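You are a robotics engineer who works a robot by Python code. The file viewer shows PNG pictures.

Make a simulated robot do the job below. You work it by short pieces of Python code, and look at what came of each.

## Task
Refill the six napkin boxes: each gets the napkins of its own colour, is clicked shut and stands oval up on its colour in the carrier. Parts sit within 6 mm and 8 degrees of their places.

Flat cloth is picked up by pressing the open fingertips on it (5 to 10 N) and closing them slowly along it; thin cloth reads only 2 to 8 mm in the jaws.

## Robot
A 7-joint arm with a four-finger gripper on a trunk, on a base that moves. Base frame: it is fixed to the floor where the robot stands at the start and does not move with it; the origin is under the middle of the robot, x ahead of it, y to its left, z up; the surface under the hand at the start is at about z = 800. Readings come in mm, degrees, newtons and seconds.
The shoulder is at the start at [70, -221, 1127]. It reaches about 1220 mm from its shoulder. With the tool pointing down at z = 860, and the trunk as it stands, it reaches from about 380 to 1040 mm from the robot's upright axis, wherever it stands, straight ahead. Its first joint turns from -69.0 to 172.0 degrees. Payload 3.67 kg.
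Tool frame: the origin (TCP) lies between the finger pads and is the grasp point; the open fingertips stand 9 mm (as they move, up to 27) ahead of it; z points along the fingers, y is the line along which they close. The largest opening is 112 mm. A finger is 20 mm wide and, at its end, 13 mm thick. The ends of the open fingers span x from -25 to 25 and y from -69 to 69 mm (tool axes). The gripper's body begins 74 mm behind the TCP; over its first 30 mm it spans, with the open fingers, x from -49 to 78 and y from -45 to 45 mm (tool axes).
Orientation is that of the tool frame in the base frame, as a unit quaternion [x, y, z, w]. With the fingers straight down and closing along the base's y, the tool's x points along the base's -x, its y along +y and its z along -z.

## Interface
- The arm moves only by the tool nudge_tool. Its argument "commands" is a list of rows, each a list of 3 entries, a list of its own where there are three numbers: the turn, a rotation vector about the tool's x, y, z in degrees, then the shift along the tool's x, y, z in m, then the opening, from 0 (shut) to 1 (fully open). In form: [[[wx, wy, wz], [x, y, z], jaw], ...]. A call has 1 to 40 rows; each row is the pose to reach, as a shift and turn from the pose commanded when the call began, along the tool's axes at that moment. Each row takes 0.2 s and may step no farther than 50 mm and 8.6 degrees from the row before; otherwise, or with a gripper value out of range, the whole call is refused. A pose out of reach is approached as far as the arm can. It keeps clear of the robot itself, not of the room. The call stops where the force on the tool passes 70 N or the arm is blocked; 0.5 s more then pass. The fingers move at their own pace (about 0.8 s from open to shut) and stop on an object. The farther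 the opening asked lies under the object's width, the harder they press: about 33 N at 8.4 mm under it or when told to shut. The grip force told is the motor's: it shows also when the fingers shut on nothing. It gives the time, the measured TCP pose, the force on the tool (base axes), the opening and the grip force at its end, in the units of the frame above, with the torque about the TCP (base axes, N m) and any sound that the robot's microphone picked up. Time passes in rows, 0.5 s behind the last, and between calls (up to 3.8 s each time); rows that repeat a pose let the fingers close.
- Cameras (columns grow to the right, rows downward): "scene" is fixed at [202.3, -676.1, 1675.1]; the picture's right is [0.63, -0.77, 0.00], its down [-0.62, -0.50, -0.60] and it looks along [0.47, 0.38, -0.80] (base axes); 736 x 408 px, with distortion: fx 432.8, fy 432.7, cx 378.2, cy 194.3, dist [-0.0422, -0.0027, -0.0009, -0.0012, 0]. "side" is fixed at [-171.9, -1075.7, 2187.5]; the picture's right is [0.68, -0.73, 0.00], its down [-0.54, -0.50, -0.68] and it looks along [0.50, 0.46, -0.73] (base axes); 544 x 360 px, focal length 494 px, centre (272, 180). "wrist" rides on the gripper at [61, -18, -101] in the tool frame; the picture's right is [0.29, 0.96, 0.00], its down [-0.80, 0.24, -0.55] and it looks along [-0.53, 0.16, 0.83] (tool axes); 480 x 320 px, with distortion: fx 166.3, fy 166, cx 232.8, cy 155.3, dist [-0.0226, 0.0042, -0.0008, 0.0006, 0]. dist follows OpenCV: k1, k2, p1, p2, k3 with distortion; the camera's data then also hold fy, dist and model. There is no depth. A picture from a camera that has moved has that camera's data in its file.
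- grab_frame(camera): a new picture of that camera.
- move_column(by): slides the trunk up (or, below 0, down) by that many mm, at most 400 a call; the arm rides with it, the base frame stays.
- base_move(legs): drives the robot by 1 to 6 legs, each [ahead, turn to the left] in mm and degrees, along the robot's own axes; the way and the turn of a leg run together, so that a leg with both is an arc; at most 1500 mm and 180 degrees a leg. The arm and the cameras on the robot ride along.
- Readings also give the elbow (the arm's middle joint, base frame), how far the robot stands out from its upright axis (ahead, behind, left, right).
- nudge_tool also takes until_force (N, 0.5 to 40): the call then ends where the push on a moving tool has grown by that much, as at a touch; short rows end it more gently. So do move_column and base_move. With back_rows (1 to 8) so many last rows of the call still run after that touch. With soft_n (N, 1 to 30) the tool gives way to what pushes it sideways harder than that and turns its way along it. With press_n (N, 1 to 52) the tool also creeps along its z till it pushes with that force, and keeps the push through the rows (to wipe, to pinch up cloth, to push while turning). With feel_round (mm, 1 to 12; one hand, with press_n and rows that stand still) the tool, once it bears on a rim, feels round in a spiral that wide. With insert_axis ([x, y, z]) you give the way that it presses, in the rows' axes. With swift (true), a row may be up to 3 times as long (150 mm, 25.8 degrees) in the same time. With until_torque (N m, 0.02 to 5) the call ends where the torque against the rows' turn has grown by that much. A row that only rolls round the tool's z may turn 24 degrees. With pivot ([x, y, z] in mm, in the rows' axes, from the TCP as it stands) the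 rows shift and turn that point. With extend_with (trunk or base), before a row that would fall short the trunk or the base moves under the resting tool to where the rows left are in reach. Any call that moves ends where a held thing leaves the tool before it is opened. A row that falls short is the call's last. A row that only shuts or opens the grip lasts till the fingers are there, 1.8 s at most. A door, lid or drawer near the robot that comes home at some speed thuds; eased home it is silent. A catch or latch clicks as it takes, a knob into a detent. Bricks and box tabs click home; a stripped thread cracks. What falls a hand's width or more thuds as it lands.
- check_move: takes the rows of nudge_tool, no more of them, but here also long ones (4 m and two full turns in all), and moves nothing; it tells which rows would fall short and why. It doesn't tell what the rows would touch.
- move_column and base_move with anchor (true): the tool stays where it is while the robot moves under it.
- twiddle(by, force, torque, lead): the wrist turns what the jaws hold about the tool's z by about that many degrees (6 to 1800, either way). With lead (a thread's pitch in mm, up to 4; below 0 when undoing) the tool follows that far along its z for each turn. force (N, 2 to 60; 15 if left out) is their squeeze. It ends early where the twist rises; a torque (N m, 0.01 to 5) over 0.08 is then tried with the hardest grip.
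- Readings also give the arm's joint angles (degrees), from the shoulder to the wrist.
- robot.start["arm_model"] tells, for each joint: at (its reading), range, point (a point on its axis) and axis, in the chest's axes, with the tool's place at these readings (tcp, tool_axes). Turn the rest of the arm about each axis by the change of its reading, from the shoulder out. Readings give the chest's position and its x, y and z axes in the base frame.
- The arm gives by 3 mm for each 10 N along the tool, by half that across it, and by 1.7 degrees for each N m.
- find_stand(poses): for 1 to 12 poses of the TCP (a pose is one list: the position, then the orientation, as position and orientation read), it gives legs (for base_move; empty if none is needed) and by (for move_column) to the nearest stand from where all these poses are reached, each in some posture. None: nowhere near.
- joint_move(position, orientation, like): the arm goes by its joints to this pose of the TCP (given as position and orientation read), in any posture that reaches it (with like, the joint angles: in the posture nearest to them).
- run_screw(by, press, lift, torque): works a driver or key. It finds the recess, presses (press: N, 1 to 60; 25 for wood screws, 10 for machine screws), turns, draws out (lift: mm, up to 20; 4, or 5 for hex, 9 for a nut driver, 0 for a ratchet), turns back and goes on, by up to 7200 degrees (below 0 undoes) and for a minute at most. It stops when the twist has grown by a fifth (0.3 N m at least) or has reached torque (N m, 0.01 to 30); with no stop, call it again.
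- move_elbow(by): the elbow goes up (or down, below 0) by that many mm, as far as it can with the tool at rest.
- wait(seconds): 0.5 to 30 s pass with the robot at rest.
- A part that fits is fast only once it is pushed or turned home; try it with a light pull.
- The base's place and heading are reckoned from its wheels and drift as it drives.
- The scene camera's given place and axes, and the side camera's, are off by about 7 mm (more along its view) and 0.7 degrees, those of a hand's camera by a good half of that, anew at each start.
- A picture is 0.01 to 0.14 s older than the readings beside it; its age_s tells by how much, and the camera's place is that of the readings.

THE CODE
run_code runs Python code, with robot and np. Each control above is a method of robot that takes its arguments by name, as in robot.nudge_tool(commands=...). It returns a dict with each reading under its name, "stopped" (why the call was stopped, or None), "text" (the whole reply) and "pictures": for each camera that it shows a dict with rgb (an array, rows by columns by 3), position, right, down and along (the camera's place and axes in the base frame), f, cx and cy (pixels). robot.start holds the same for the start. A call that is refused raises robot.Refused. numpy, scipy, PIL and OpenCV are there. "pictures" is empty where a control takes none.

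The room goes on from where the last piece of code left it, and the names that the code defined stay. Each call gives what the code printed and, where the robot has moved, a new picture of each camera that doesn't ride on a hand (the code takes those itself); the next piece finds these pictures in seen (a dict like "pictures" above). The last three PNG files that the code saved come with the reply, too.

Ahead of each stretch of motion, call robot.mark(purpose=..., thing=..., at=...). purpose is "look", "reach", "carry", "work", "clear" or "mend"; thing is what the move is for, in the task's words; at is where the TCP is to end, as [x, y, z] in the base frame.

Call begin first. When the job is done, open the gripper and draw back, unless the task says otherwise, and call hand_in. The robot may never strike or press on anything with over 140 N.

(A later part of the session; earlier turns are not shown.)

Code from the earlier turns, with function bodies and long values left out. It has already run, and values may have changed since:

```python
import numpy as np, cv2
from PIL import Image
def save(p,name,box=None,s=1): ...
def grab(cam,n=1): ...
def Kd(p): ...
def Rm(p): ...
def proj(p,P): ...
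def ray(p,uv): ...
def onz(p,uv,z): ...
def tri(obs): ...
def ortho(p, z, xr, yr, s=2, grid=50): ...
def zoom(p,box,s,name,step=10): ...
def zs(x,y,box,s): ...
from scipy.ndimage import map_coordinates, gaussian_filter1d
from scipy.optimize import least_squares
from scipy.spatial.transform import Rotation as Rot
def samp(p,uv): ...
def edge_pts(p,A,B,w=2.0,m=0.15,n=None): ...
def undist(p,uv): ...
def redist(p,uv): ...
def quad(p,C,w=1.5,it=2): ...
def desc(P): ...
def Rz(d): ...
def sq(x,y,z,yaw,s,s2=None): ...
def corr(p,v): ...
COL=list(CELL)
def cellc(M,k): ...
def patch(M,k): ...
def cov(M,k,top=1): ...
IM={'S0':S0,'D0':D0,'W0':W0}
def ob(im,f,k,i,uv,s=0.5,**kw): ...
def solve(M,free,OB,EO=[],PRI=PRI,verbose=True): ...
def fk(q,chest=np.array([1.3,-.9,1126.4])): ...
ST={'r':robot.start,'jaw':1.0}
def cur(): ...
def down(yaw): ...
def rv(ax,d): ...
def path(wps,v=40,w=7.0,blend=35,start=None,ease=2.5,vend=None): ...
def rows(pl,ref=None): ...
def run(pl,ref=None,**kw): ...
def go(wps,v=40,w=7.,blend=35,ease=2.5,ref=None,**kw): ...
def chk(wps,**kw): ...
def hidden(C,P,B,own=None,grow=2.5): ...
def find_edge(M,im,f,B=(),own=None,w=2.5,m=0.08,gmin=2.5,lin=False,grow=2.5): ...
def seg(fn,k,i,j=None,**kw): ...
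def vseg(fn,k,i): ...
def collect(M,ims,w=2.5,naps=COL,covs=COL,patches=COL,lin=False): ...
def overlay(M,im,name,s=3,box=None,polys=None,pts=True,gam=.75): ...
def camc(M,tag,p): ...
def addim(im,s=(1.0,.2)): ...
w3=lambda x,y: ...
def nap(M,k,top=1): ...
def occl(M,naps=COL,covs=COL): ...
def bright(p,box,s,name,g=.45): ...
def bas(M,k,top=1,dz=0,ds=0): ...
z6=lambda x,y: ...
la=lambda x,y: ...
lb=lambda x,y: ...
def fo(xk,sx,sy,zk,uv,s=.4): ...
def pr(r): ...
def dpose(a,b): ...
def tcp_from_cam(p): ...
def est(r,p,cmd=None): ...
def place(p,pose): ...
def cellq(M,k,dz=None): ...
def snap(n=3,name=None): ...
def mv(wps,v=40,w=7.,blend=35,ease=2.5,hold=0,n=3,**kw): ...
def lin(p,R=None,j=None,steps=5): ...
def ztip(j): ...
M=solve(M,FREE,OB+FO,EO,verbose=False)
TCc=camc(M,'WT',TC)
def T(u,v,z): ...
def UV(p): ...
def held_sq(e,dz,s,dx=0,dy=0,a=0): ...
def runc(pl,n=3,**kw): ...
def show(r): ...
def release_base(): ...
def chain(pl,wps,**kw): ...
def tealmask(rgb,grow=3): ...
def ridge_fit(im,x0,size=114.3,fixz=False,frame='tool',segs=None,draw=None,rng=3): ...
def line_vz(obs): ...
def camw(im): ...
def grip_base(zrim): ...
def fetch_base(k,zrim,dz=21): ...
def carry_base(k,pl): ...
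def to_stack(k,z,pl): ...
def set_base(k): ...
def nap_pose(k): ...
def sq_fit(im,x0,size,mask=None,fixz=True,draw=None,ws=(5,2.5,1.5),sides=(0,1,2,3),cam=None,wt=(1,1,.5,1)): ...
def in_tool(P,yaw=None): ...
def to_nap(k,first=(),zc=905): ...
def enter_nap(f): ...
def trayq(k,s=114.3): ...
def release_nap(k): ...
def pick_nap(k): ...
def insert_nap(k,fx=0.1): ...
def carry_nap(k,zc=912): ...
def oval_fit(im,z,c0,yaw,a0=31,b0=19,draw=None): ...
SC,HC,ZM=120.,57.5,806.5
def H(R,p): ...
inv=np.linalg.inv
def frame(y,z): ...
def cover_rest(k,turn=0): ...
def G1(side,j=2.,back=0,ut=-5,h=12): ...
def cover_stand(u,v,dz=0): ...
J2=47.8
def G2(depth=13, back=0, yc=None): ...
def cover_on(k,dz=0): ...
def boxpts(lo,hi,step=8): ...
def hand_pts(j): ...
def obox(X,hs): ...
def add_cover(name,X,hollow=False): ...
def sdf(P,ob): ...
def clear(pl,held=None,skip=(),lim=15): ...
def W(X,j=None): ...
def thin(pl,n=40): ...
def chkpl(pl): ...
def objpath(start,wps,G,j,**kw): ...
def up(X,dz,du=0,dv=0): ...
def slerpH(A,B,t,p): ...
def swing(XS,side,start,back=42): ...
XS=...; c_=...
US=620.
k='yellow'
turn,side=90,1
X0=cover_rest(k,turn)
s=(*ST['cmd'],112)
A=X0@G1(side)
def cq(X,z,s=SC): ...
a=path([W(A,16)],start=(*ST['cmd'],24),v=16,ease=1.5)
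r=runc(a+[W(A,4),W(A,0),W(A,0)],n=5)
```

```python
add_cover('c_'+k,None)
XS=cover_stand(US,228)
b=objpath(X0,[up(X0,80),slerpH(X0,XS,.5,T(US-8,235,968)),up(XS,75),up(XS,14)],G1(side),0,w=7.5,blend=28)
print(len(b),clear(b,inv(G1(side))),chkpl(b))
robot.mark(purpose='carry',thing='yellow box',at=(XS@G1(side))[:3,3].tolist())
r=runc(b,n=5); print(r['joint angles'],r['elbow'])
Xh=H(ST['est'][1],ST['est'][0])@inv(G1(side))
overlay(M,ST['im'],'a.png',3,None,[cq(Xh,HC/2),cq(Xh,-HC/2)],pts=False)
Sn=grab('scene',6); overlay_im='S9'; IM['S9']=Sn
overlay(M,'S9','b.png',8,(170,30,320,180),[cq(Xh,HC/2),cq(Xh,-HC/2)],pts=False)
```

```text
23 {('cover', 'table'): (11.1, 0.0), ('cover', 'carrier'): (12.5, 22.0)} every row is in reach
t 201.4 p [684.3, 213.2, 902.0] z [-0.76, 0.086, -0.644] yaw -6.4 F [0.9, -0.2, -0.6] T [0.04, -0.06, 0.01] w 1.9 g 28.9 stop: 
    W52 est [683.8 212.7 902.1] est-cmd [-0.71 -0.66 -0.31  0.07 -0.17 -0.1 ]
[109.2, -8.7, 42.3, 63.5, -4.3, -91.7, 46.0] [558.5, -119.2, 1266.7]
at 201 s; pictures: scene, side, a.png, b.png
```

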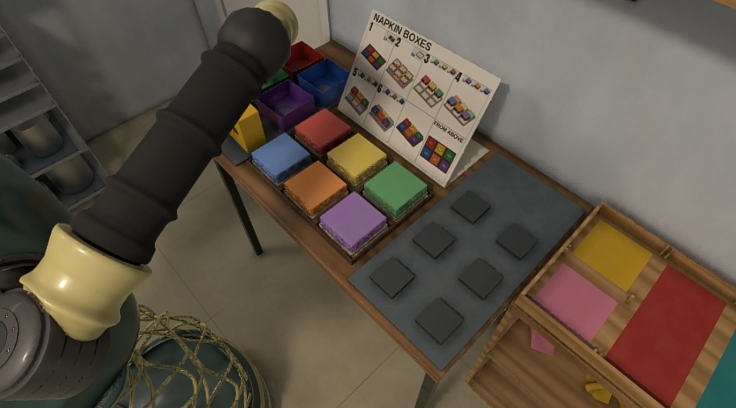

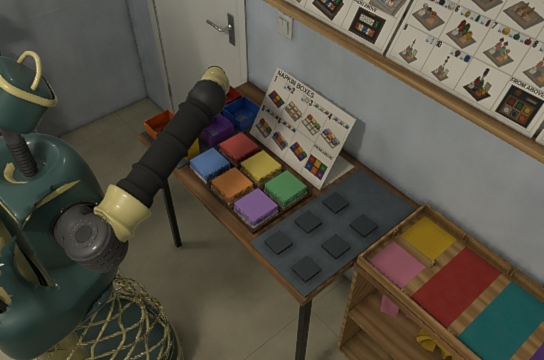

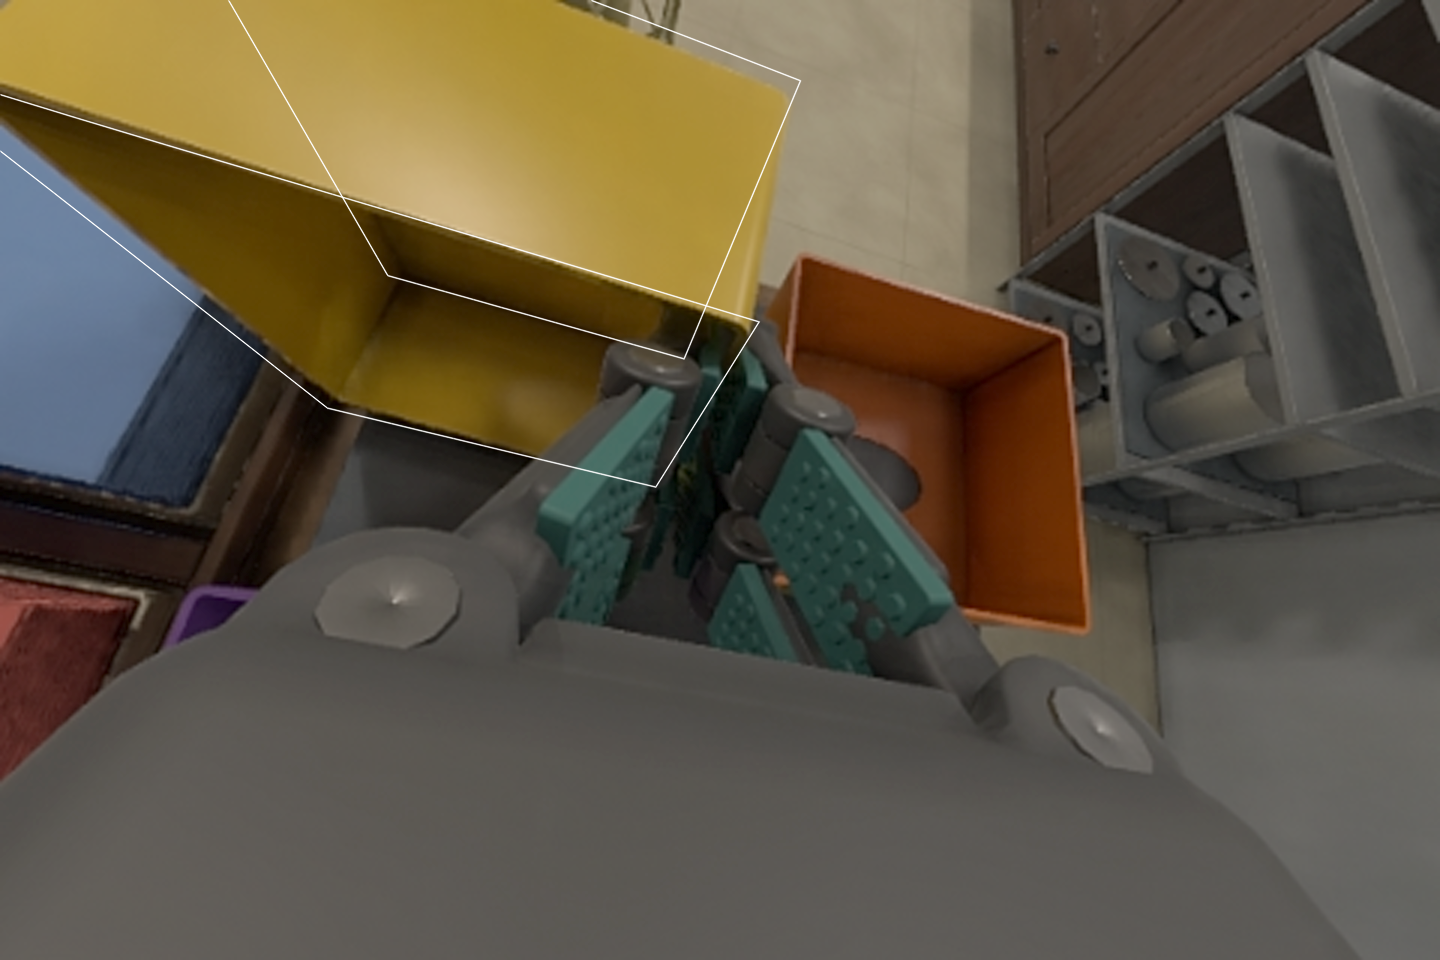

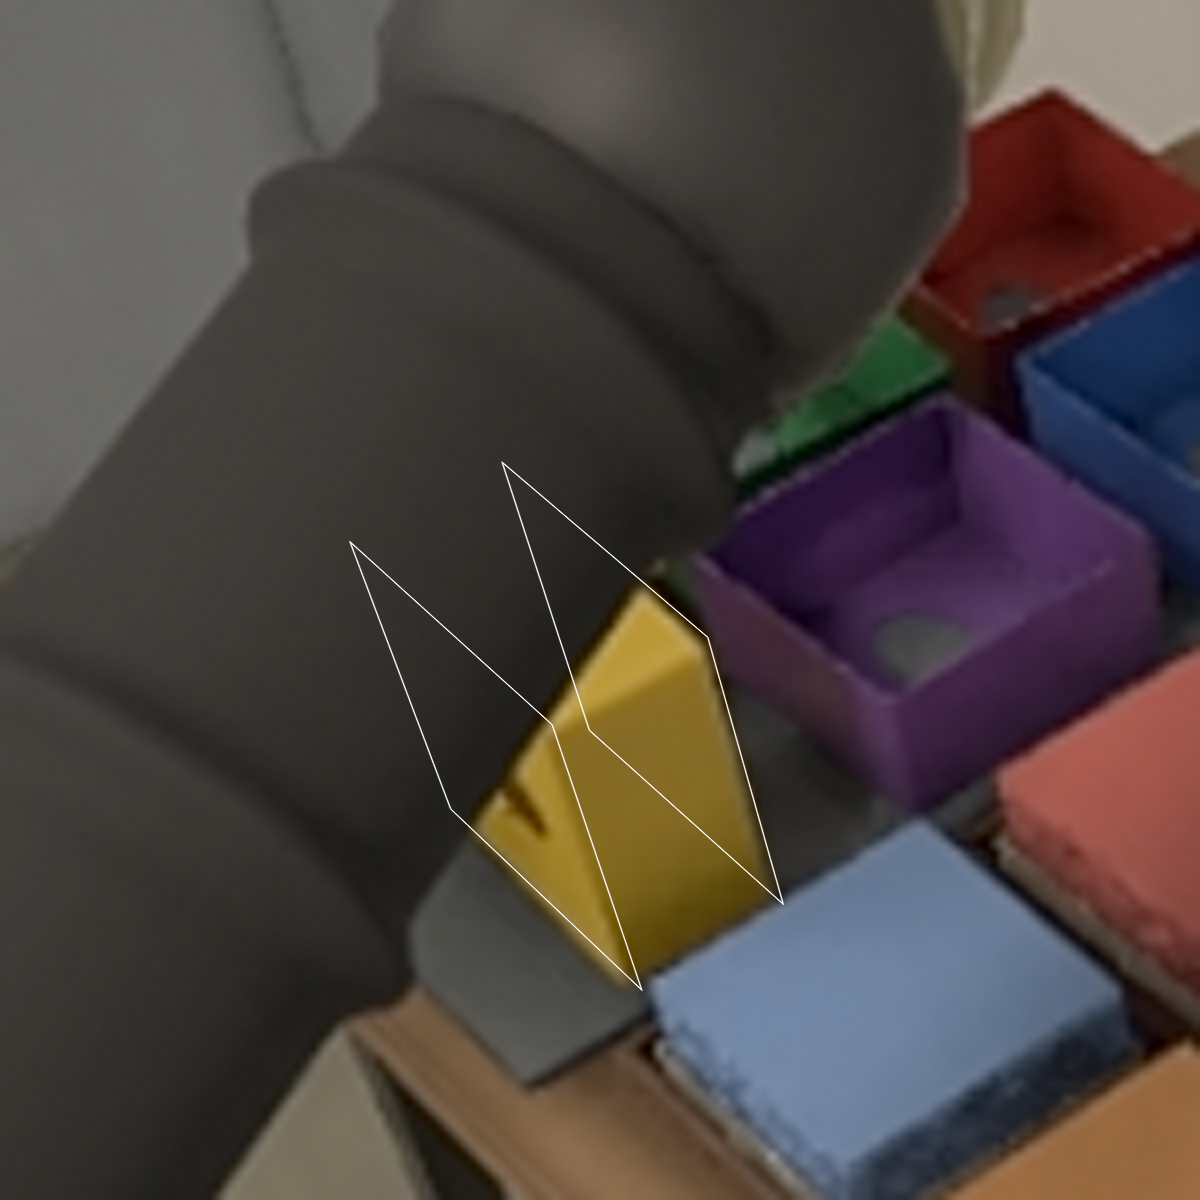

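```python
p,R=ST['cmd']
r=runc([(p-[0,0,dz],R,0) for dz in (4,8,11,13.5,15.5,17.5,19.5)],until_force=3)
print('touch dz',(ST['est'][0]-(XS@G1(side))[:3,3]).round(1))
save(IM[ST['im']],'w.png',None,2)
```

```text
t 203.1 p [684.5, 213.0, 890.0] z [-0.76, 0.085, -0.644] yaw -6.5 F [-0.5, 0.7, 1.3] T [0.0, 0.0, -0.08] w 1.9 g 29.0 stop: stopped in row 6: the force on the tool changed by as much as was aske
    W53 est [683.7 212.6 889.7] est-cmd [-0.75 -0.68 -0.07 -0.09 -0.05 -0.22]
touch dz [-0.7 -0.7  1.3]
at 203 s; pictures: scene, side, w.png
```

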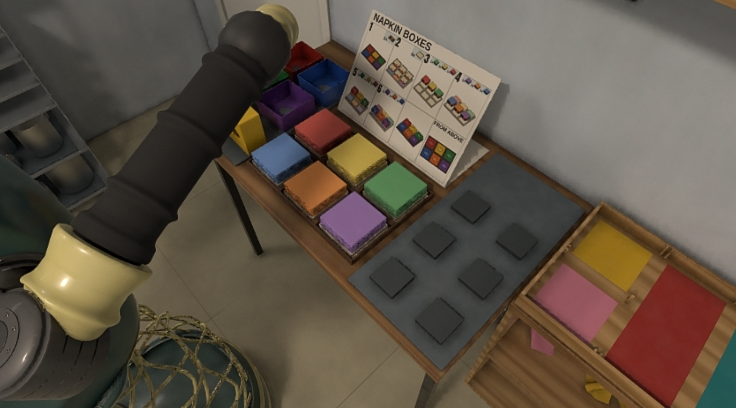

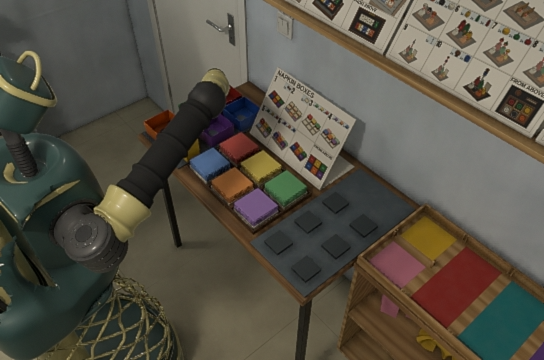

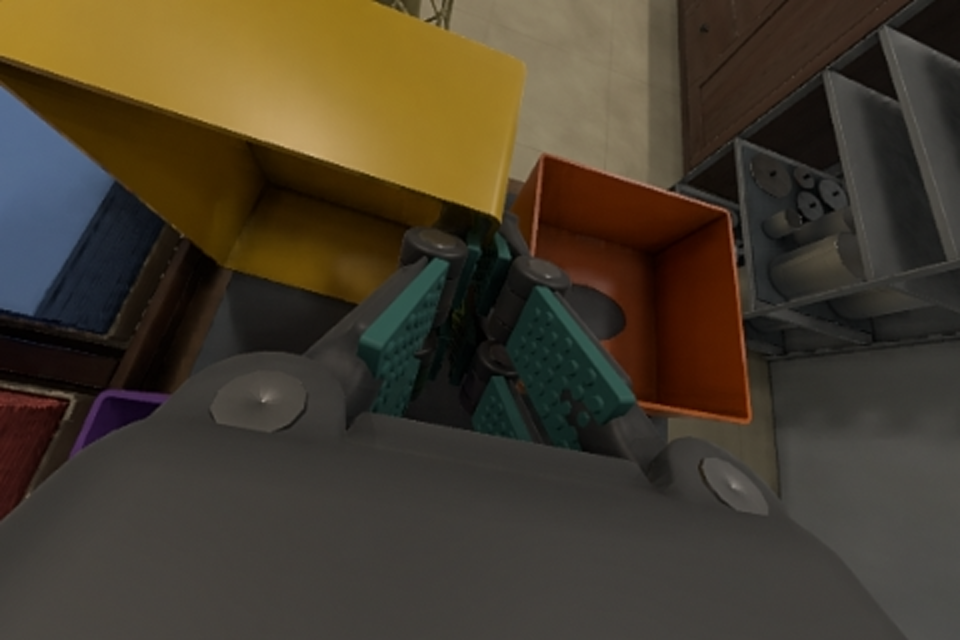

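```python
XS=up(XS,1.2)
c_=swing(XS,side,None); add_cover('c_'+k,XS,True); print(len(c_),clear(c_),chkpl(c_))
robot.mark(purpose='clear',thing='yellow box',at=c_[5][0].tolist())
r=runc(c_[:6],n=4)
overlay(M,ST['im'],'a.png',3,None,[cq(XS,HC/2),cq(XS,-HC/2)],pts=False)
```

```text
29 {('hand', 'c_orange'): (9.6, 1.0), ('hand', 'c_yellow1'): (6.2, 3.0), ('hand', 'c_yellow2'): (3.2, 0.0)} every row is in reach
t 204.8 p [710.1, 211.4, 912.6] z [-0.762, 0.078, -0.643] yaw -5.9 F [0.6, 0.5, 0.5] T [-0.01, -0.02, -0.01] w 13.5 g 0.1 stop: 
    W54 est [710.1 210.9 912.8] est-cmd [-1.04  0.57  0.69 -0.12 -0.05  0.32]
at 205 s; pictures: scene, side, a.png
```

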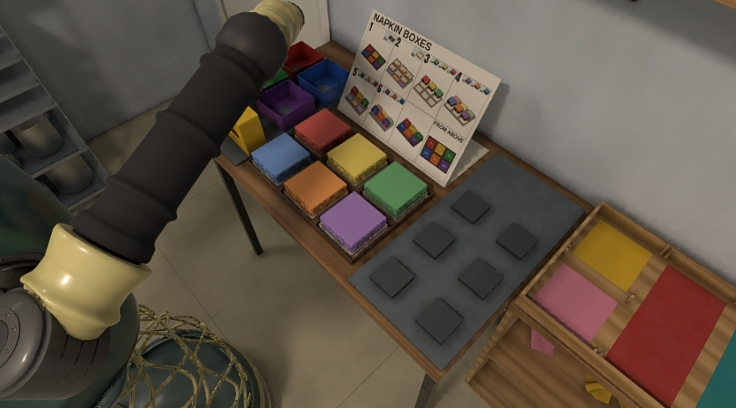

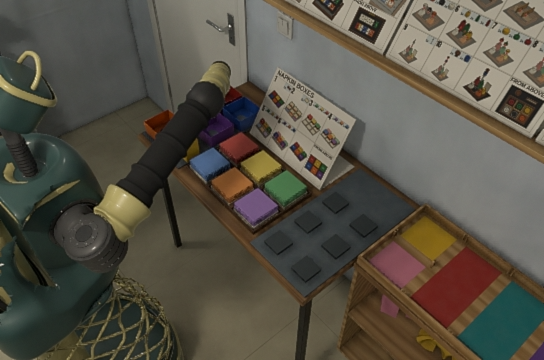

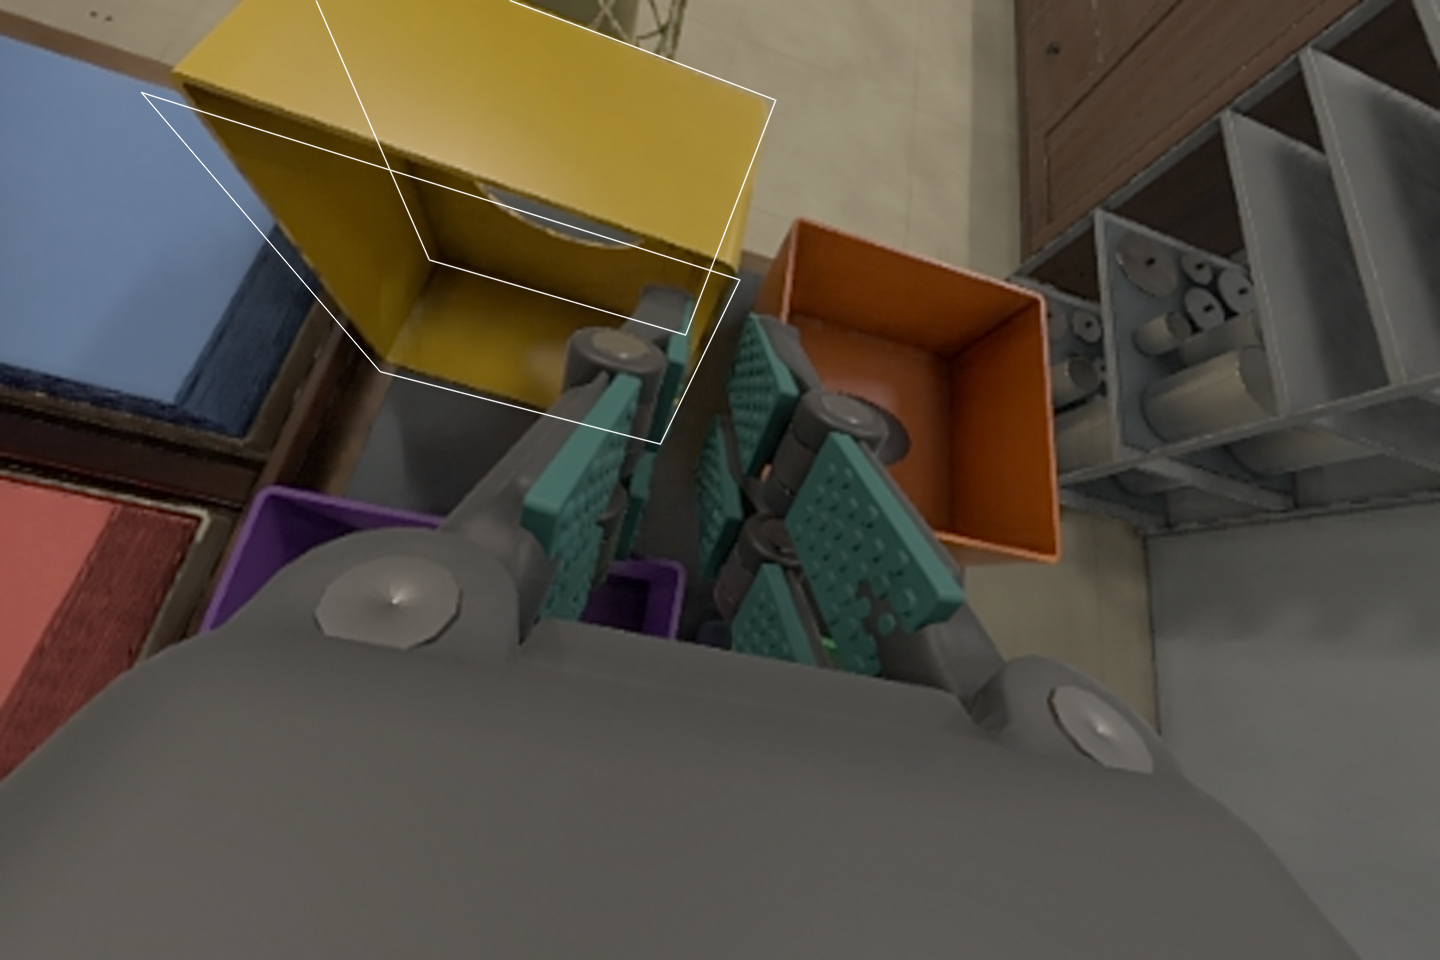

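```python
robot.mark(purpose='reach',thing='yellow box',at=(XS@G2())[:3,3].tolist())
r=runc(c_[6:],n=6); print(r['joint angles'],r['elbow'])
def oq(X,z=-HC/2,a=33,b=18.7,n=24):
    th=np.linspace(0,2*np.pi,n,endpoint=False); return np.c_[b*np.cos(th),a*np.sin(th),0*th+z]@X[:3,:3].T+X[:3,3]
overlay(M,ST['im'],'a.png',3,None,[cq(XS,-HC/2),oq(XS)],pts=False)
```

```text
t 210.4 p [556.7, 167.1, 904.5] z [0.994, -0.108, 0.002] yaw -93.1 F [0.6, -0.1, -0.5] T [0.0, -0.02, 0.0] w 59.0 g 0.1 stop: 
    W55 est [557.8 167.  904.9] est-cmd [-0.52 -0.72  1.11 -0.05 -0.15  0.17]
[118.4, -23.8, 45.3, 123.6, -134.4, -114.3, 72.3] [495.3, 12.5, 1324.2]
at 210 s; pictures: scene, side, a.png
```

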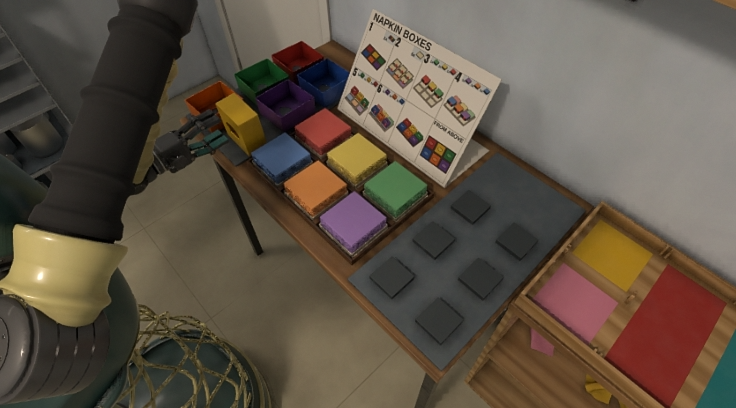

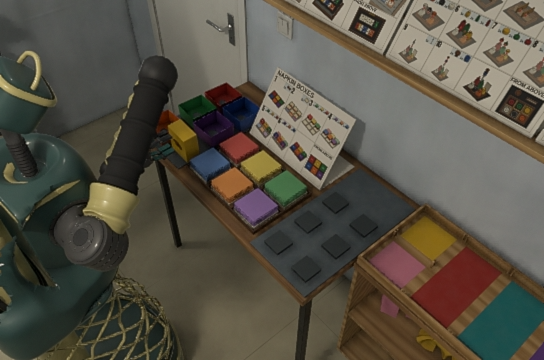

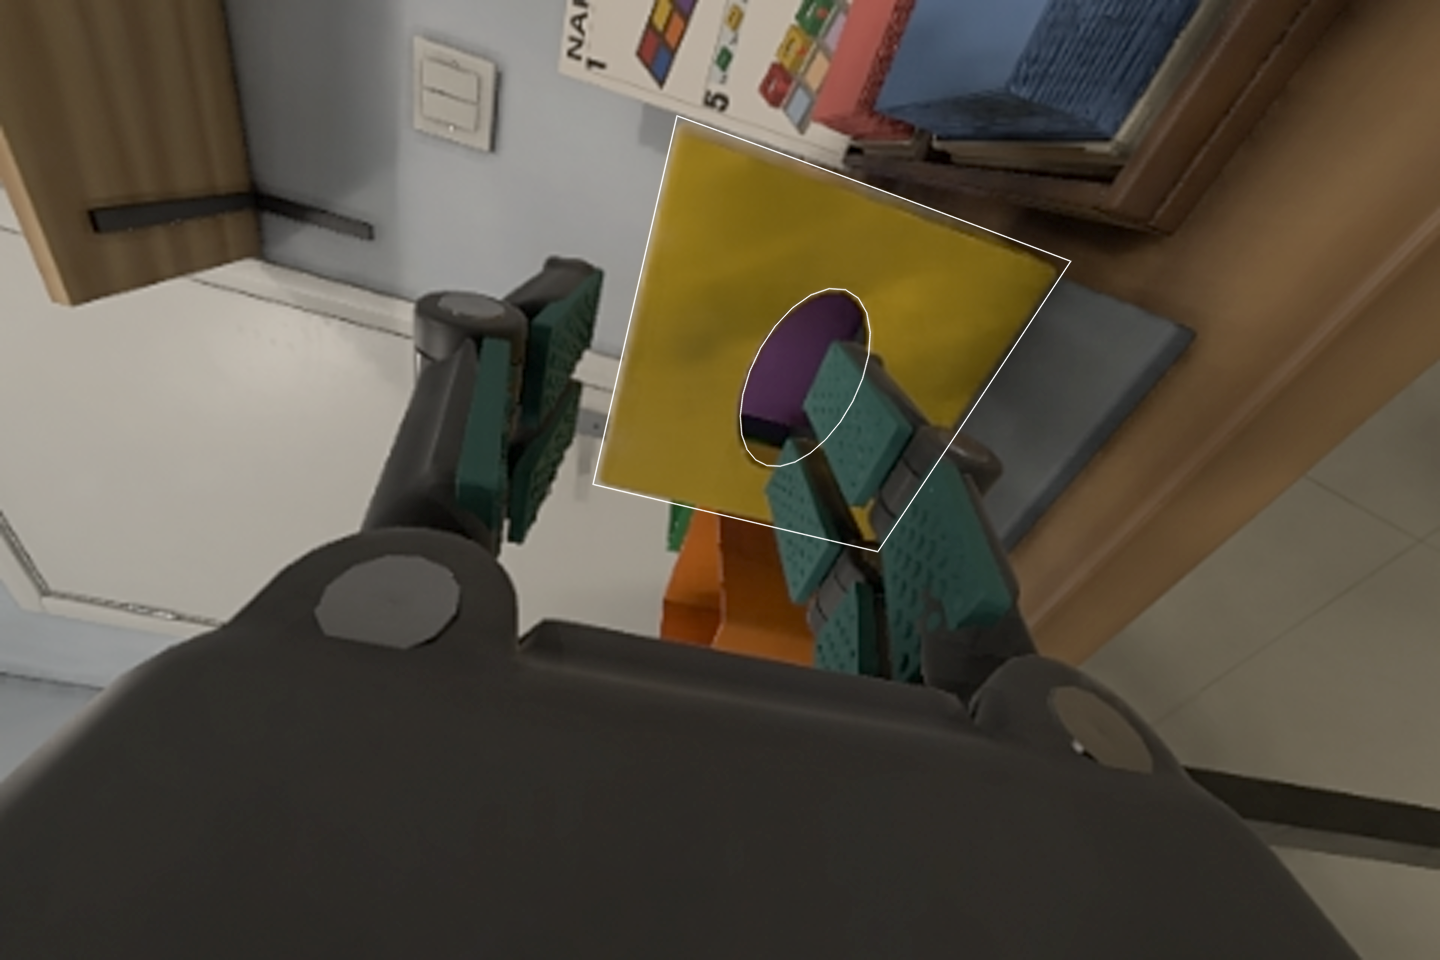

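```python
BODY=np.array([(0,775),(115,670),(215,622),(260,570),(330,535),(400,520),(470,535),(520,580),(525,620),(545,612),(950,680),(975,690),(1000,655),(1050,650),(1130,695),(1200,778),(1290,850),(1375,960),(0,960)])/3
def mk_mask(*polys):
    m=np.zeros((320,480),np.uint8)
    for p in (BODY,)+tuple(np.array(q)/3 for q in polys): cv2.fillPoly(m,[p.round().astype(np.int32)],1)
    return cv2.dilate(m,np.ones((5,5),np.uint8))
M59=mk_mask([(360,530),(415,365),(413,300),(500,290),(550,255),(603,268),(583,420),(520,545),(500,560)],[(803,400),(837,340),(880,355),(935,425),(1002,460),(1035,660),(930,690),(813,668),(810,610),(788,598),(764,490),(790,437),(812,437)])
def face_fit(im,X0,mask,Sf,ab=(33,18.7),free=(),draw=None,ws=(6,3,1.5),sides=(0,1,2,3),prior=(8,4),box=None,s=3):
    """X0: pose of the oval face in the tool frame (x: short axis, y: long axis, z: into the box)"""
    cam=dict(TCc); cam['rgb']=IM[im]['rgb']; th=np.linspace(0,2*np.pi,80,endpoint=False); tt=np.linspace(.08,.92,40)
    names=['Sf','a','b']; x=np.r_[np.zeros(6),Sf,ab]; idx=list(range(6))+[6+names.index(n) for n in free]
    def pose(x): return X0@H(Rot.from_rotvec(np.radians(x[3:6])).as_matrix(),x[:3])
    def curves(x):
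        X=pose(x); q=sq(0,0,0,0,x[6]); C=[q[i]+tt[:,None]*(q[(i+1)%4]-q[i]) for i in sides]+[np.c_[x[8]*np.cos(th),x[7]*np.sin(th),0*th]]
        return [proj(cam,c@X[:3,:3].T+X[:3,3]) for c in C]
    for w in ws:
        E=[];N=[];K=[]
        for ci,uv in enumerate(curves(x)):
            d=np.gradient(uv,axis=0); d/=np.linalg.norm(d,axis=1)[:,None]; nn=np.c_[-d[:,1],d[:,0]]
            ss=np.arange(-w-2,w+2.01,.1); v=samp(cam,uv[:,None]+ss[None,:,None]*nn[:,None])
            vv=np.log(v+15)*60; g=np.linalg.norm(gaussian_filter1d(vv,6,axis=1,order=1),axis=2)*10; g[:,np.abs(ss)>w]=0
            kk=g.argmax(1); e=uv+ss[kk][:,None]*nn; ii=np.clip(e.round().astype(int),0,[479,319]); i2=np.clip(uv.round().astype(int),0,[479,319])
            ok=(mask[ii[:,1],ii[:,0]]==0)&(mask[i2[:,1],i2[:,0]]==0)&(g.max(1)>3)&(np.abs(ss[kk])<w-.15)&(uv[:,0]>3)&(uv[:,0]<476)&(uv[:,1]>3)
            E.append(e);N.append(nn);K.append(ok)
        def res(y):
            z=x.copy(); z[idx]=y
            r=[(((uv-e)*n).sum(1))[ok]/.5 for uv,e,n,ok in zip(curves(z),E,N,K)]
            return np.concatenate(r+[z[:3]/prior[0],z[3:6]/prior[1]])
        o=least_squares(res,x[idx],loss='soft_l1'); x[idx]=o.x
    X=pose(x)
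    if draw:
        box=box or (0,0,480,320)
        im_=cv2.resize(cam['rgb'][box[1]:box[3],box[0]:box[2]],None,fx=s,fy=s,interpolation=cv2.INTER_CUBIC); im_=(255*(im_/255.)**.75).astype(np.uint8)
        Tf=lambda uv:(uv-box[:2]+.5)*s-.5
        for uv,e,ok in zip(curves(x),E,K):
            cv2.polylines(im_,[(Tf(uv)*16).astype(np.int32)],False,(255,255,255),1,cv2.LINE_AA,4)
            for u in Tf(e[ok]): cv2.circle(im_,tuple(u.round().astype(int)),1,(0,255,255),-1)
        Image.fromarray(im_).save(draw)
    return X,x[6:].round(1),np.sqrt(np.mean(o.fun**2)).round(2),[int(k.sum()) for k in K]
FACE=H(np.eye(3),[0,0,-HC/2])
def E_(im=None): p,R=IM[im]['pose'] if im else ST['est']; return H(R,p)
def dsc(X,ref):
    D=inv(ref)@X; return D[:3,3].round(1).tolist(),np.degrees(Rot.from_matrix(D[:3,:3]).as_rotvec()).round(2).tolist()
F0=inv(E_())@XS@FACE
F,pp,rms,cnt=face_fit(ST['im'],F0,M59,117,free=('Sf',),draw='a.png',box=(180,20,380,200),s=6); print(dsc(F,F0),pp,rms,cnt)
F,pp,rms,cnt=face_fit(ST['im'],F0,M59,117,free=('a','b')); print(dsc(F,F0),pp,rms,cnt)
Xw=E_()@F; print('bottom edge z',(Xw@[58.5,50,0,1])[2],(Xw@[58.5,-50,0,1])[2])
IM['S9']=grab('scene',8)
Xc=Xw@inv(FACE)
overlay(M,'S9','b.png',12,(200,80,290,170),[cq(Xc,HC/2),cq(Xc,-HC/2,117)],pts=False)
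```

```text
([3.0, 2.3, 9.5], [-0.66, -1.79, 1.37]) [125.   33.   18.7] 1.18 [27, 24, 19, 36, 40]
([0.2, -1.6, -0.9], [-0.47, -2.43, 0.82]) [117.   30.   19.3] 1.08 [36, 24, 20, 37, 38]
bottom edge z 809.7661288832269 808.3465812959853
at 210 s; pictures: a.png, b.png
```

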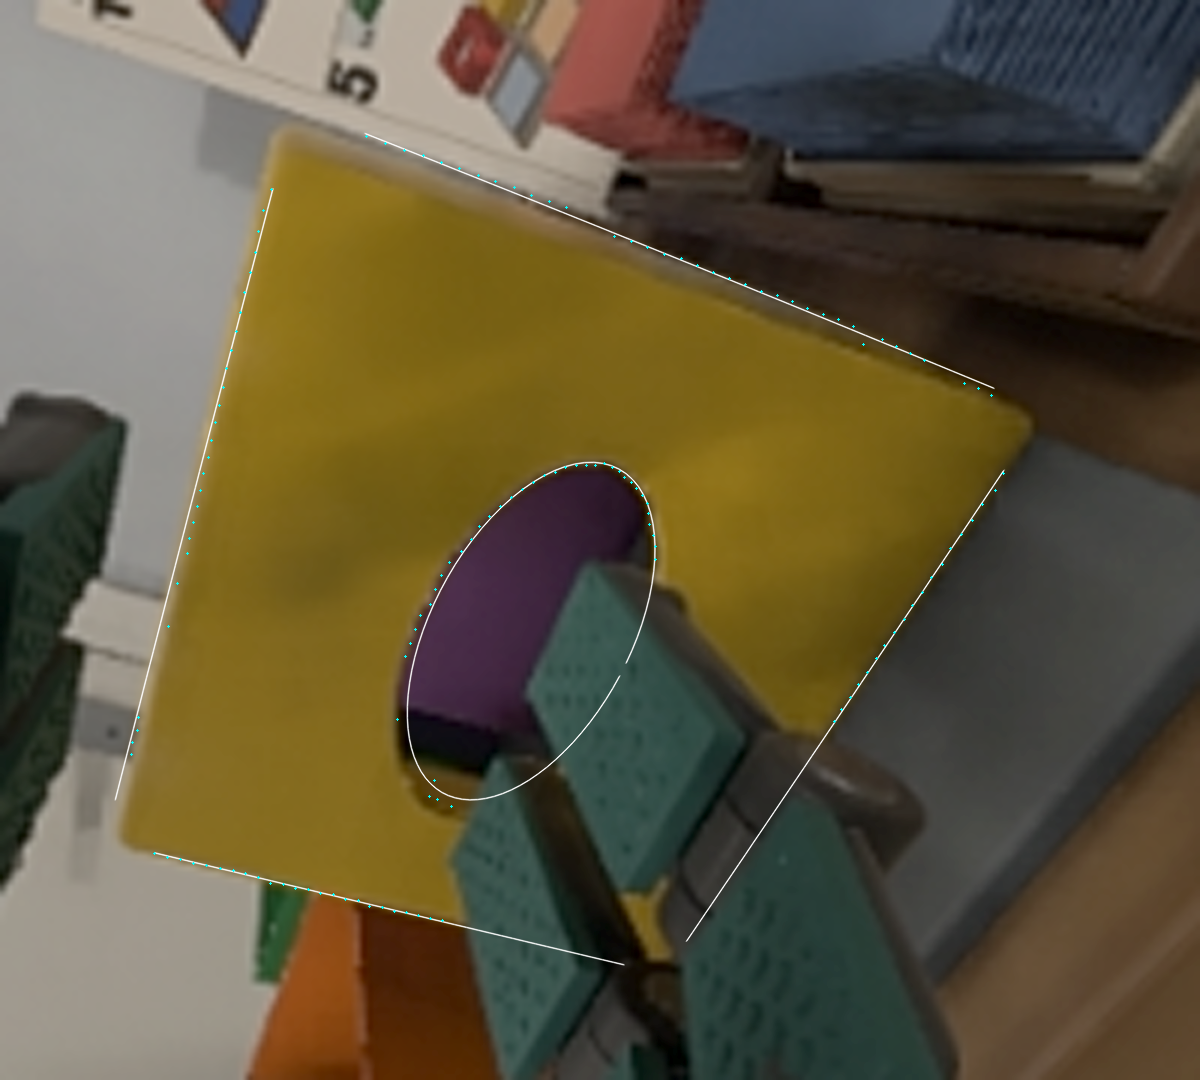

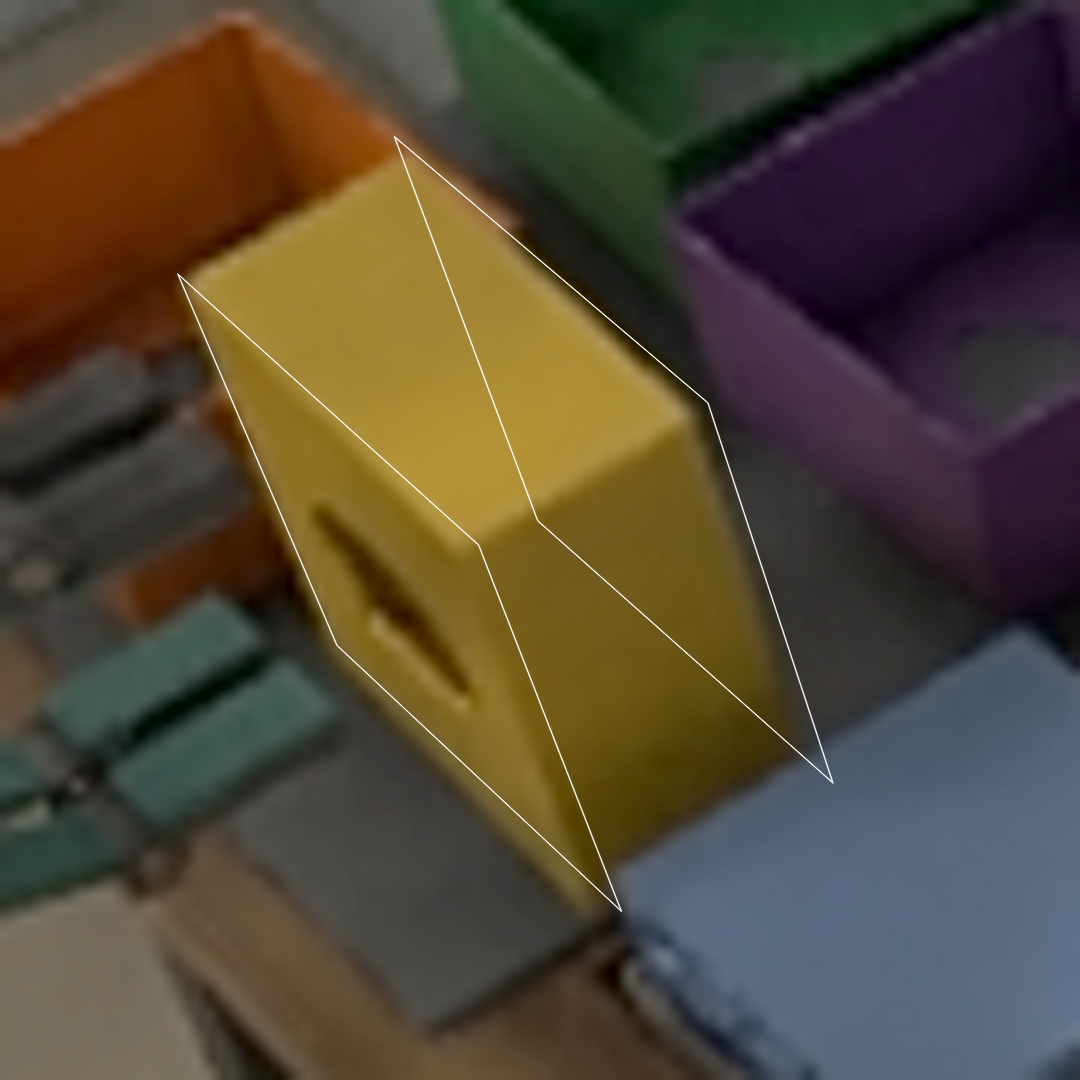

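```python
zoom(IM['W54'],(50,0,260,150),7,'a.png'); zoom(IM['W55'],(190,30,365,190),8,'b.png'); zoom(IM['W53'],(240,65,390,220),8,'c.png')
```

```text
at 210 s; pictures: a.png, b.png, c.png
```

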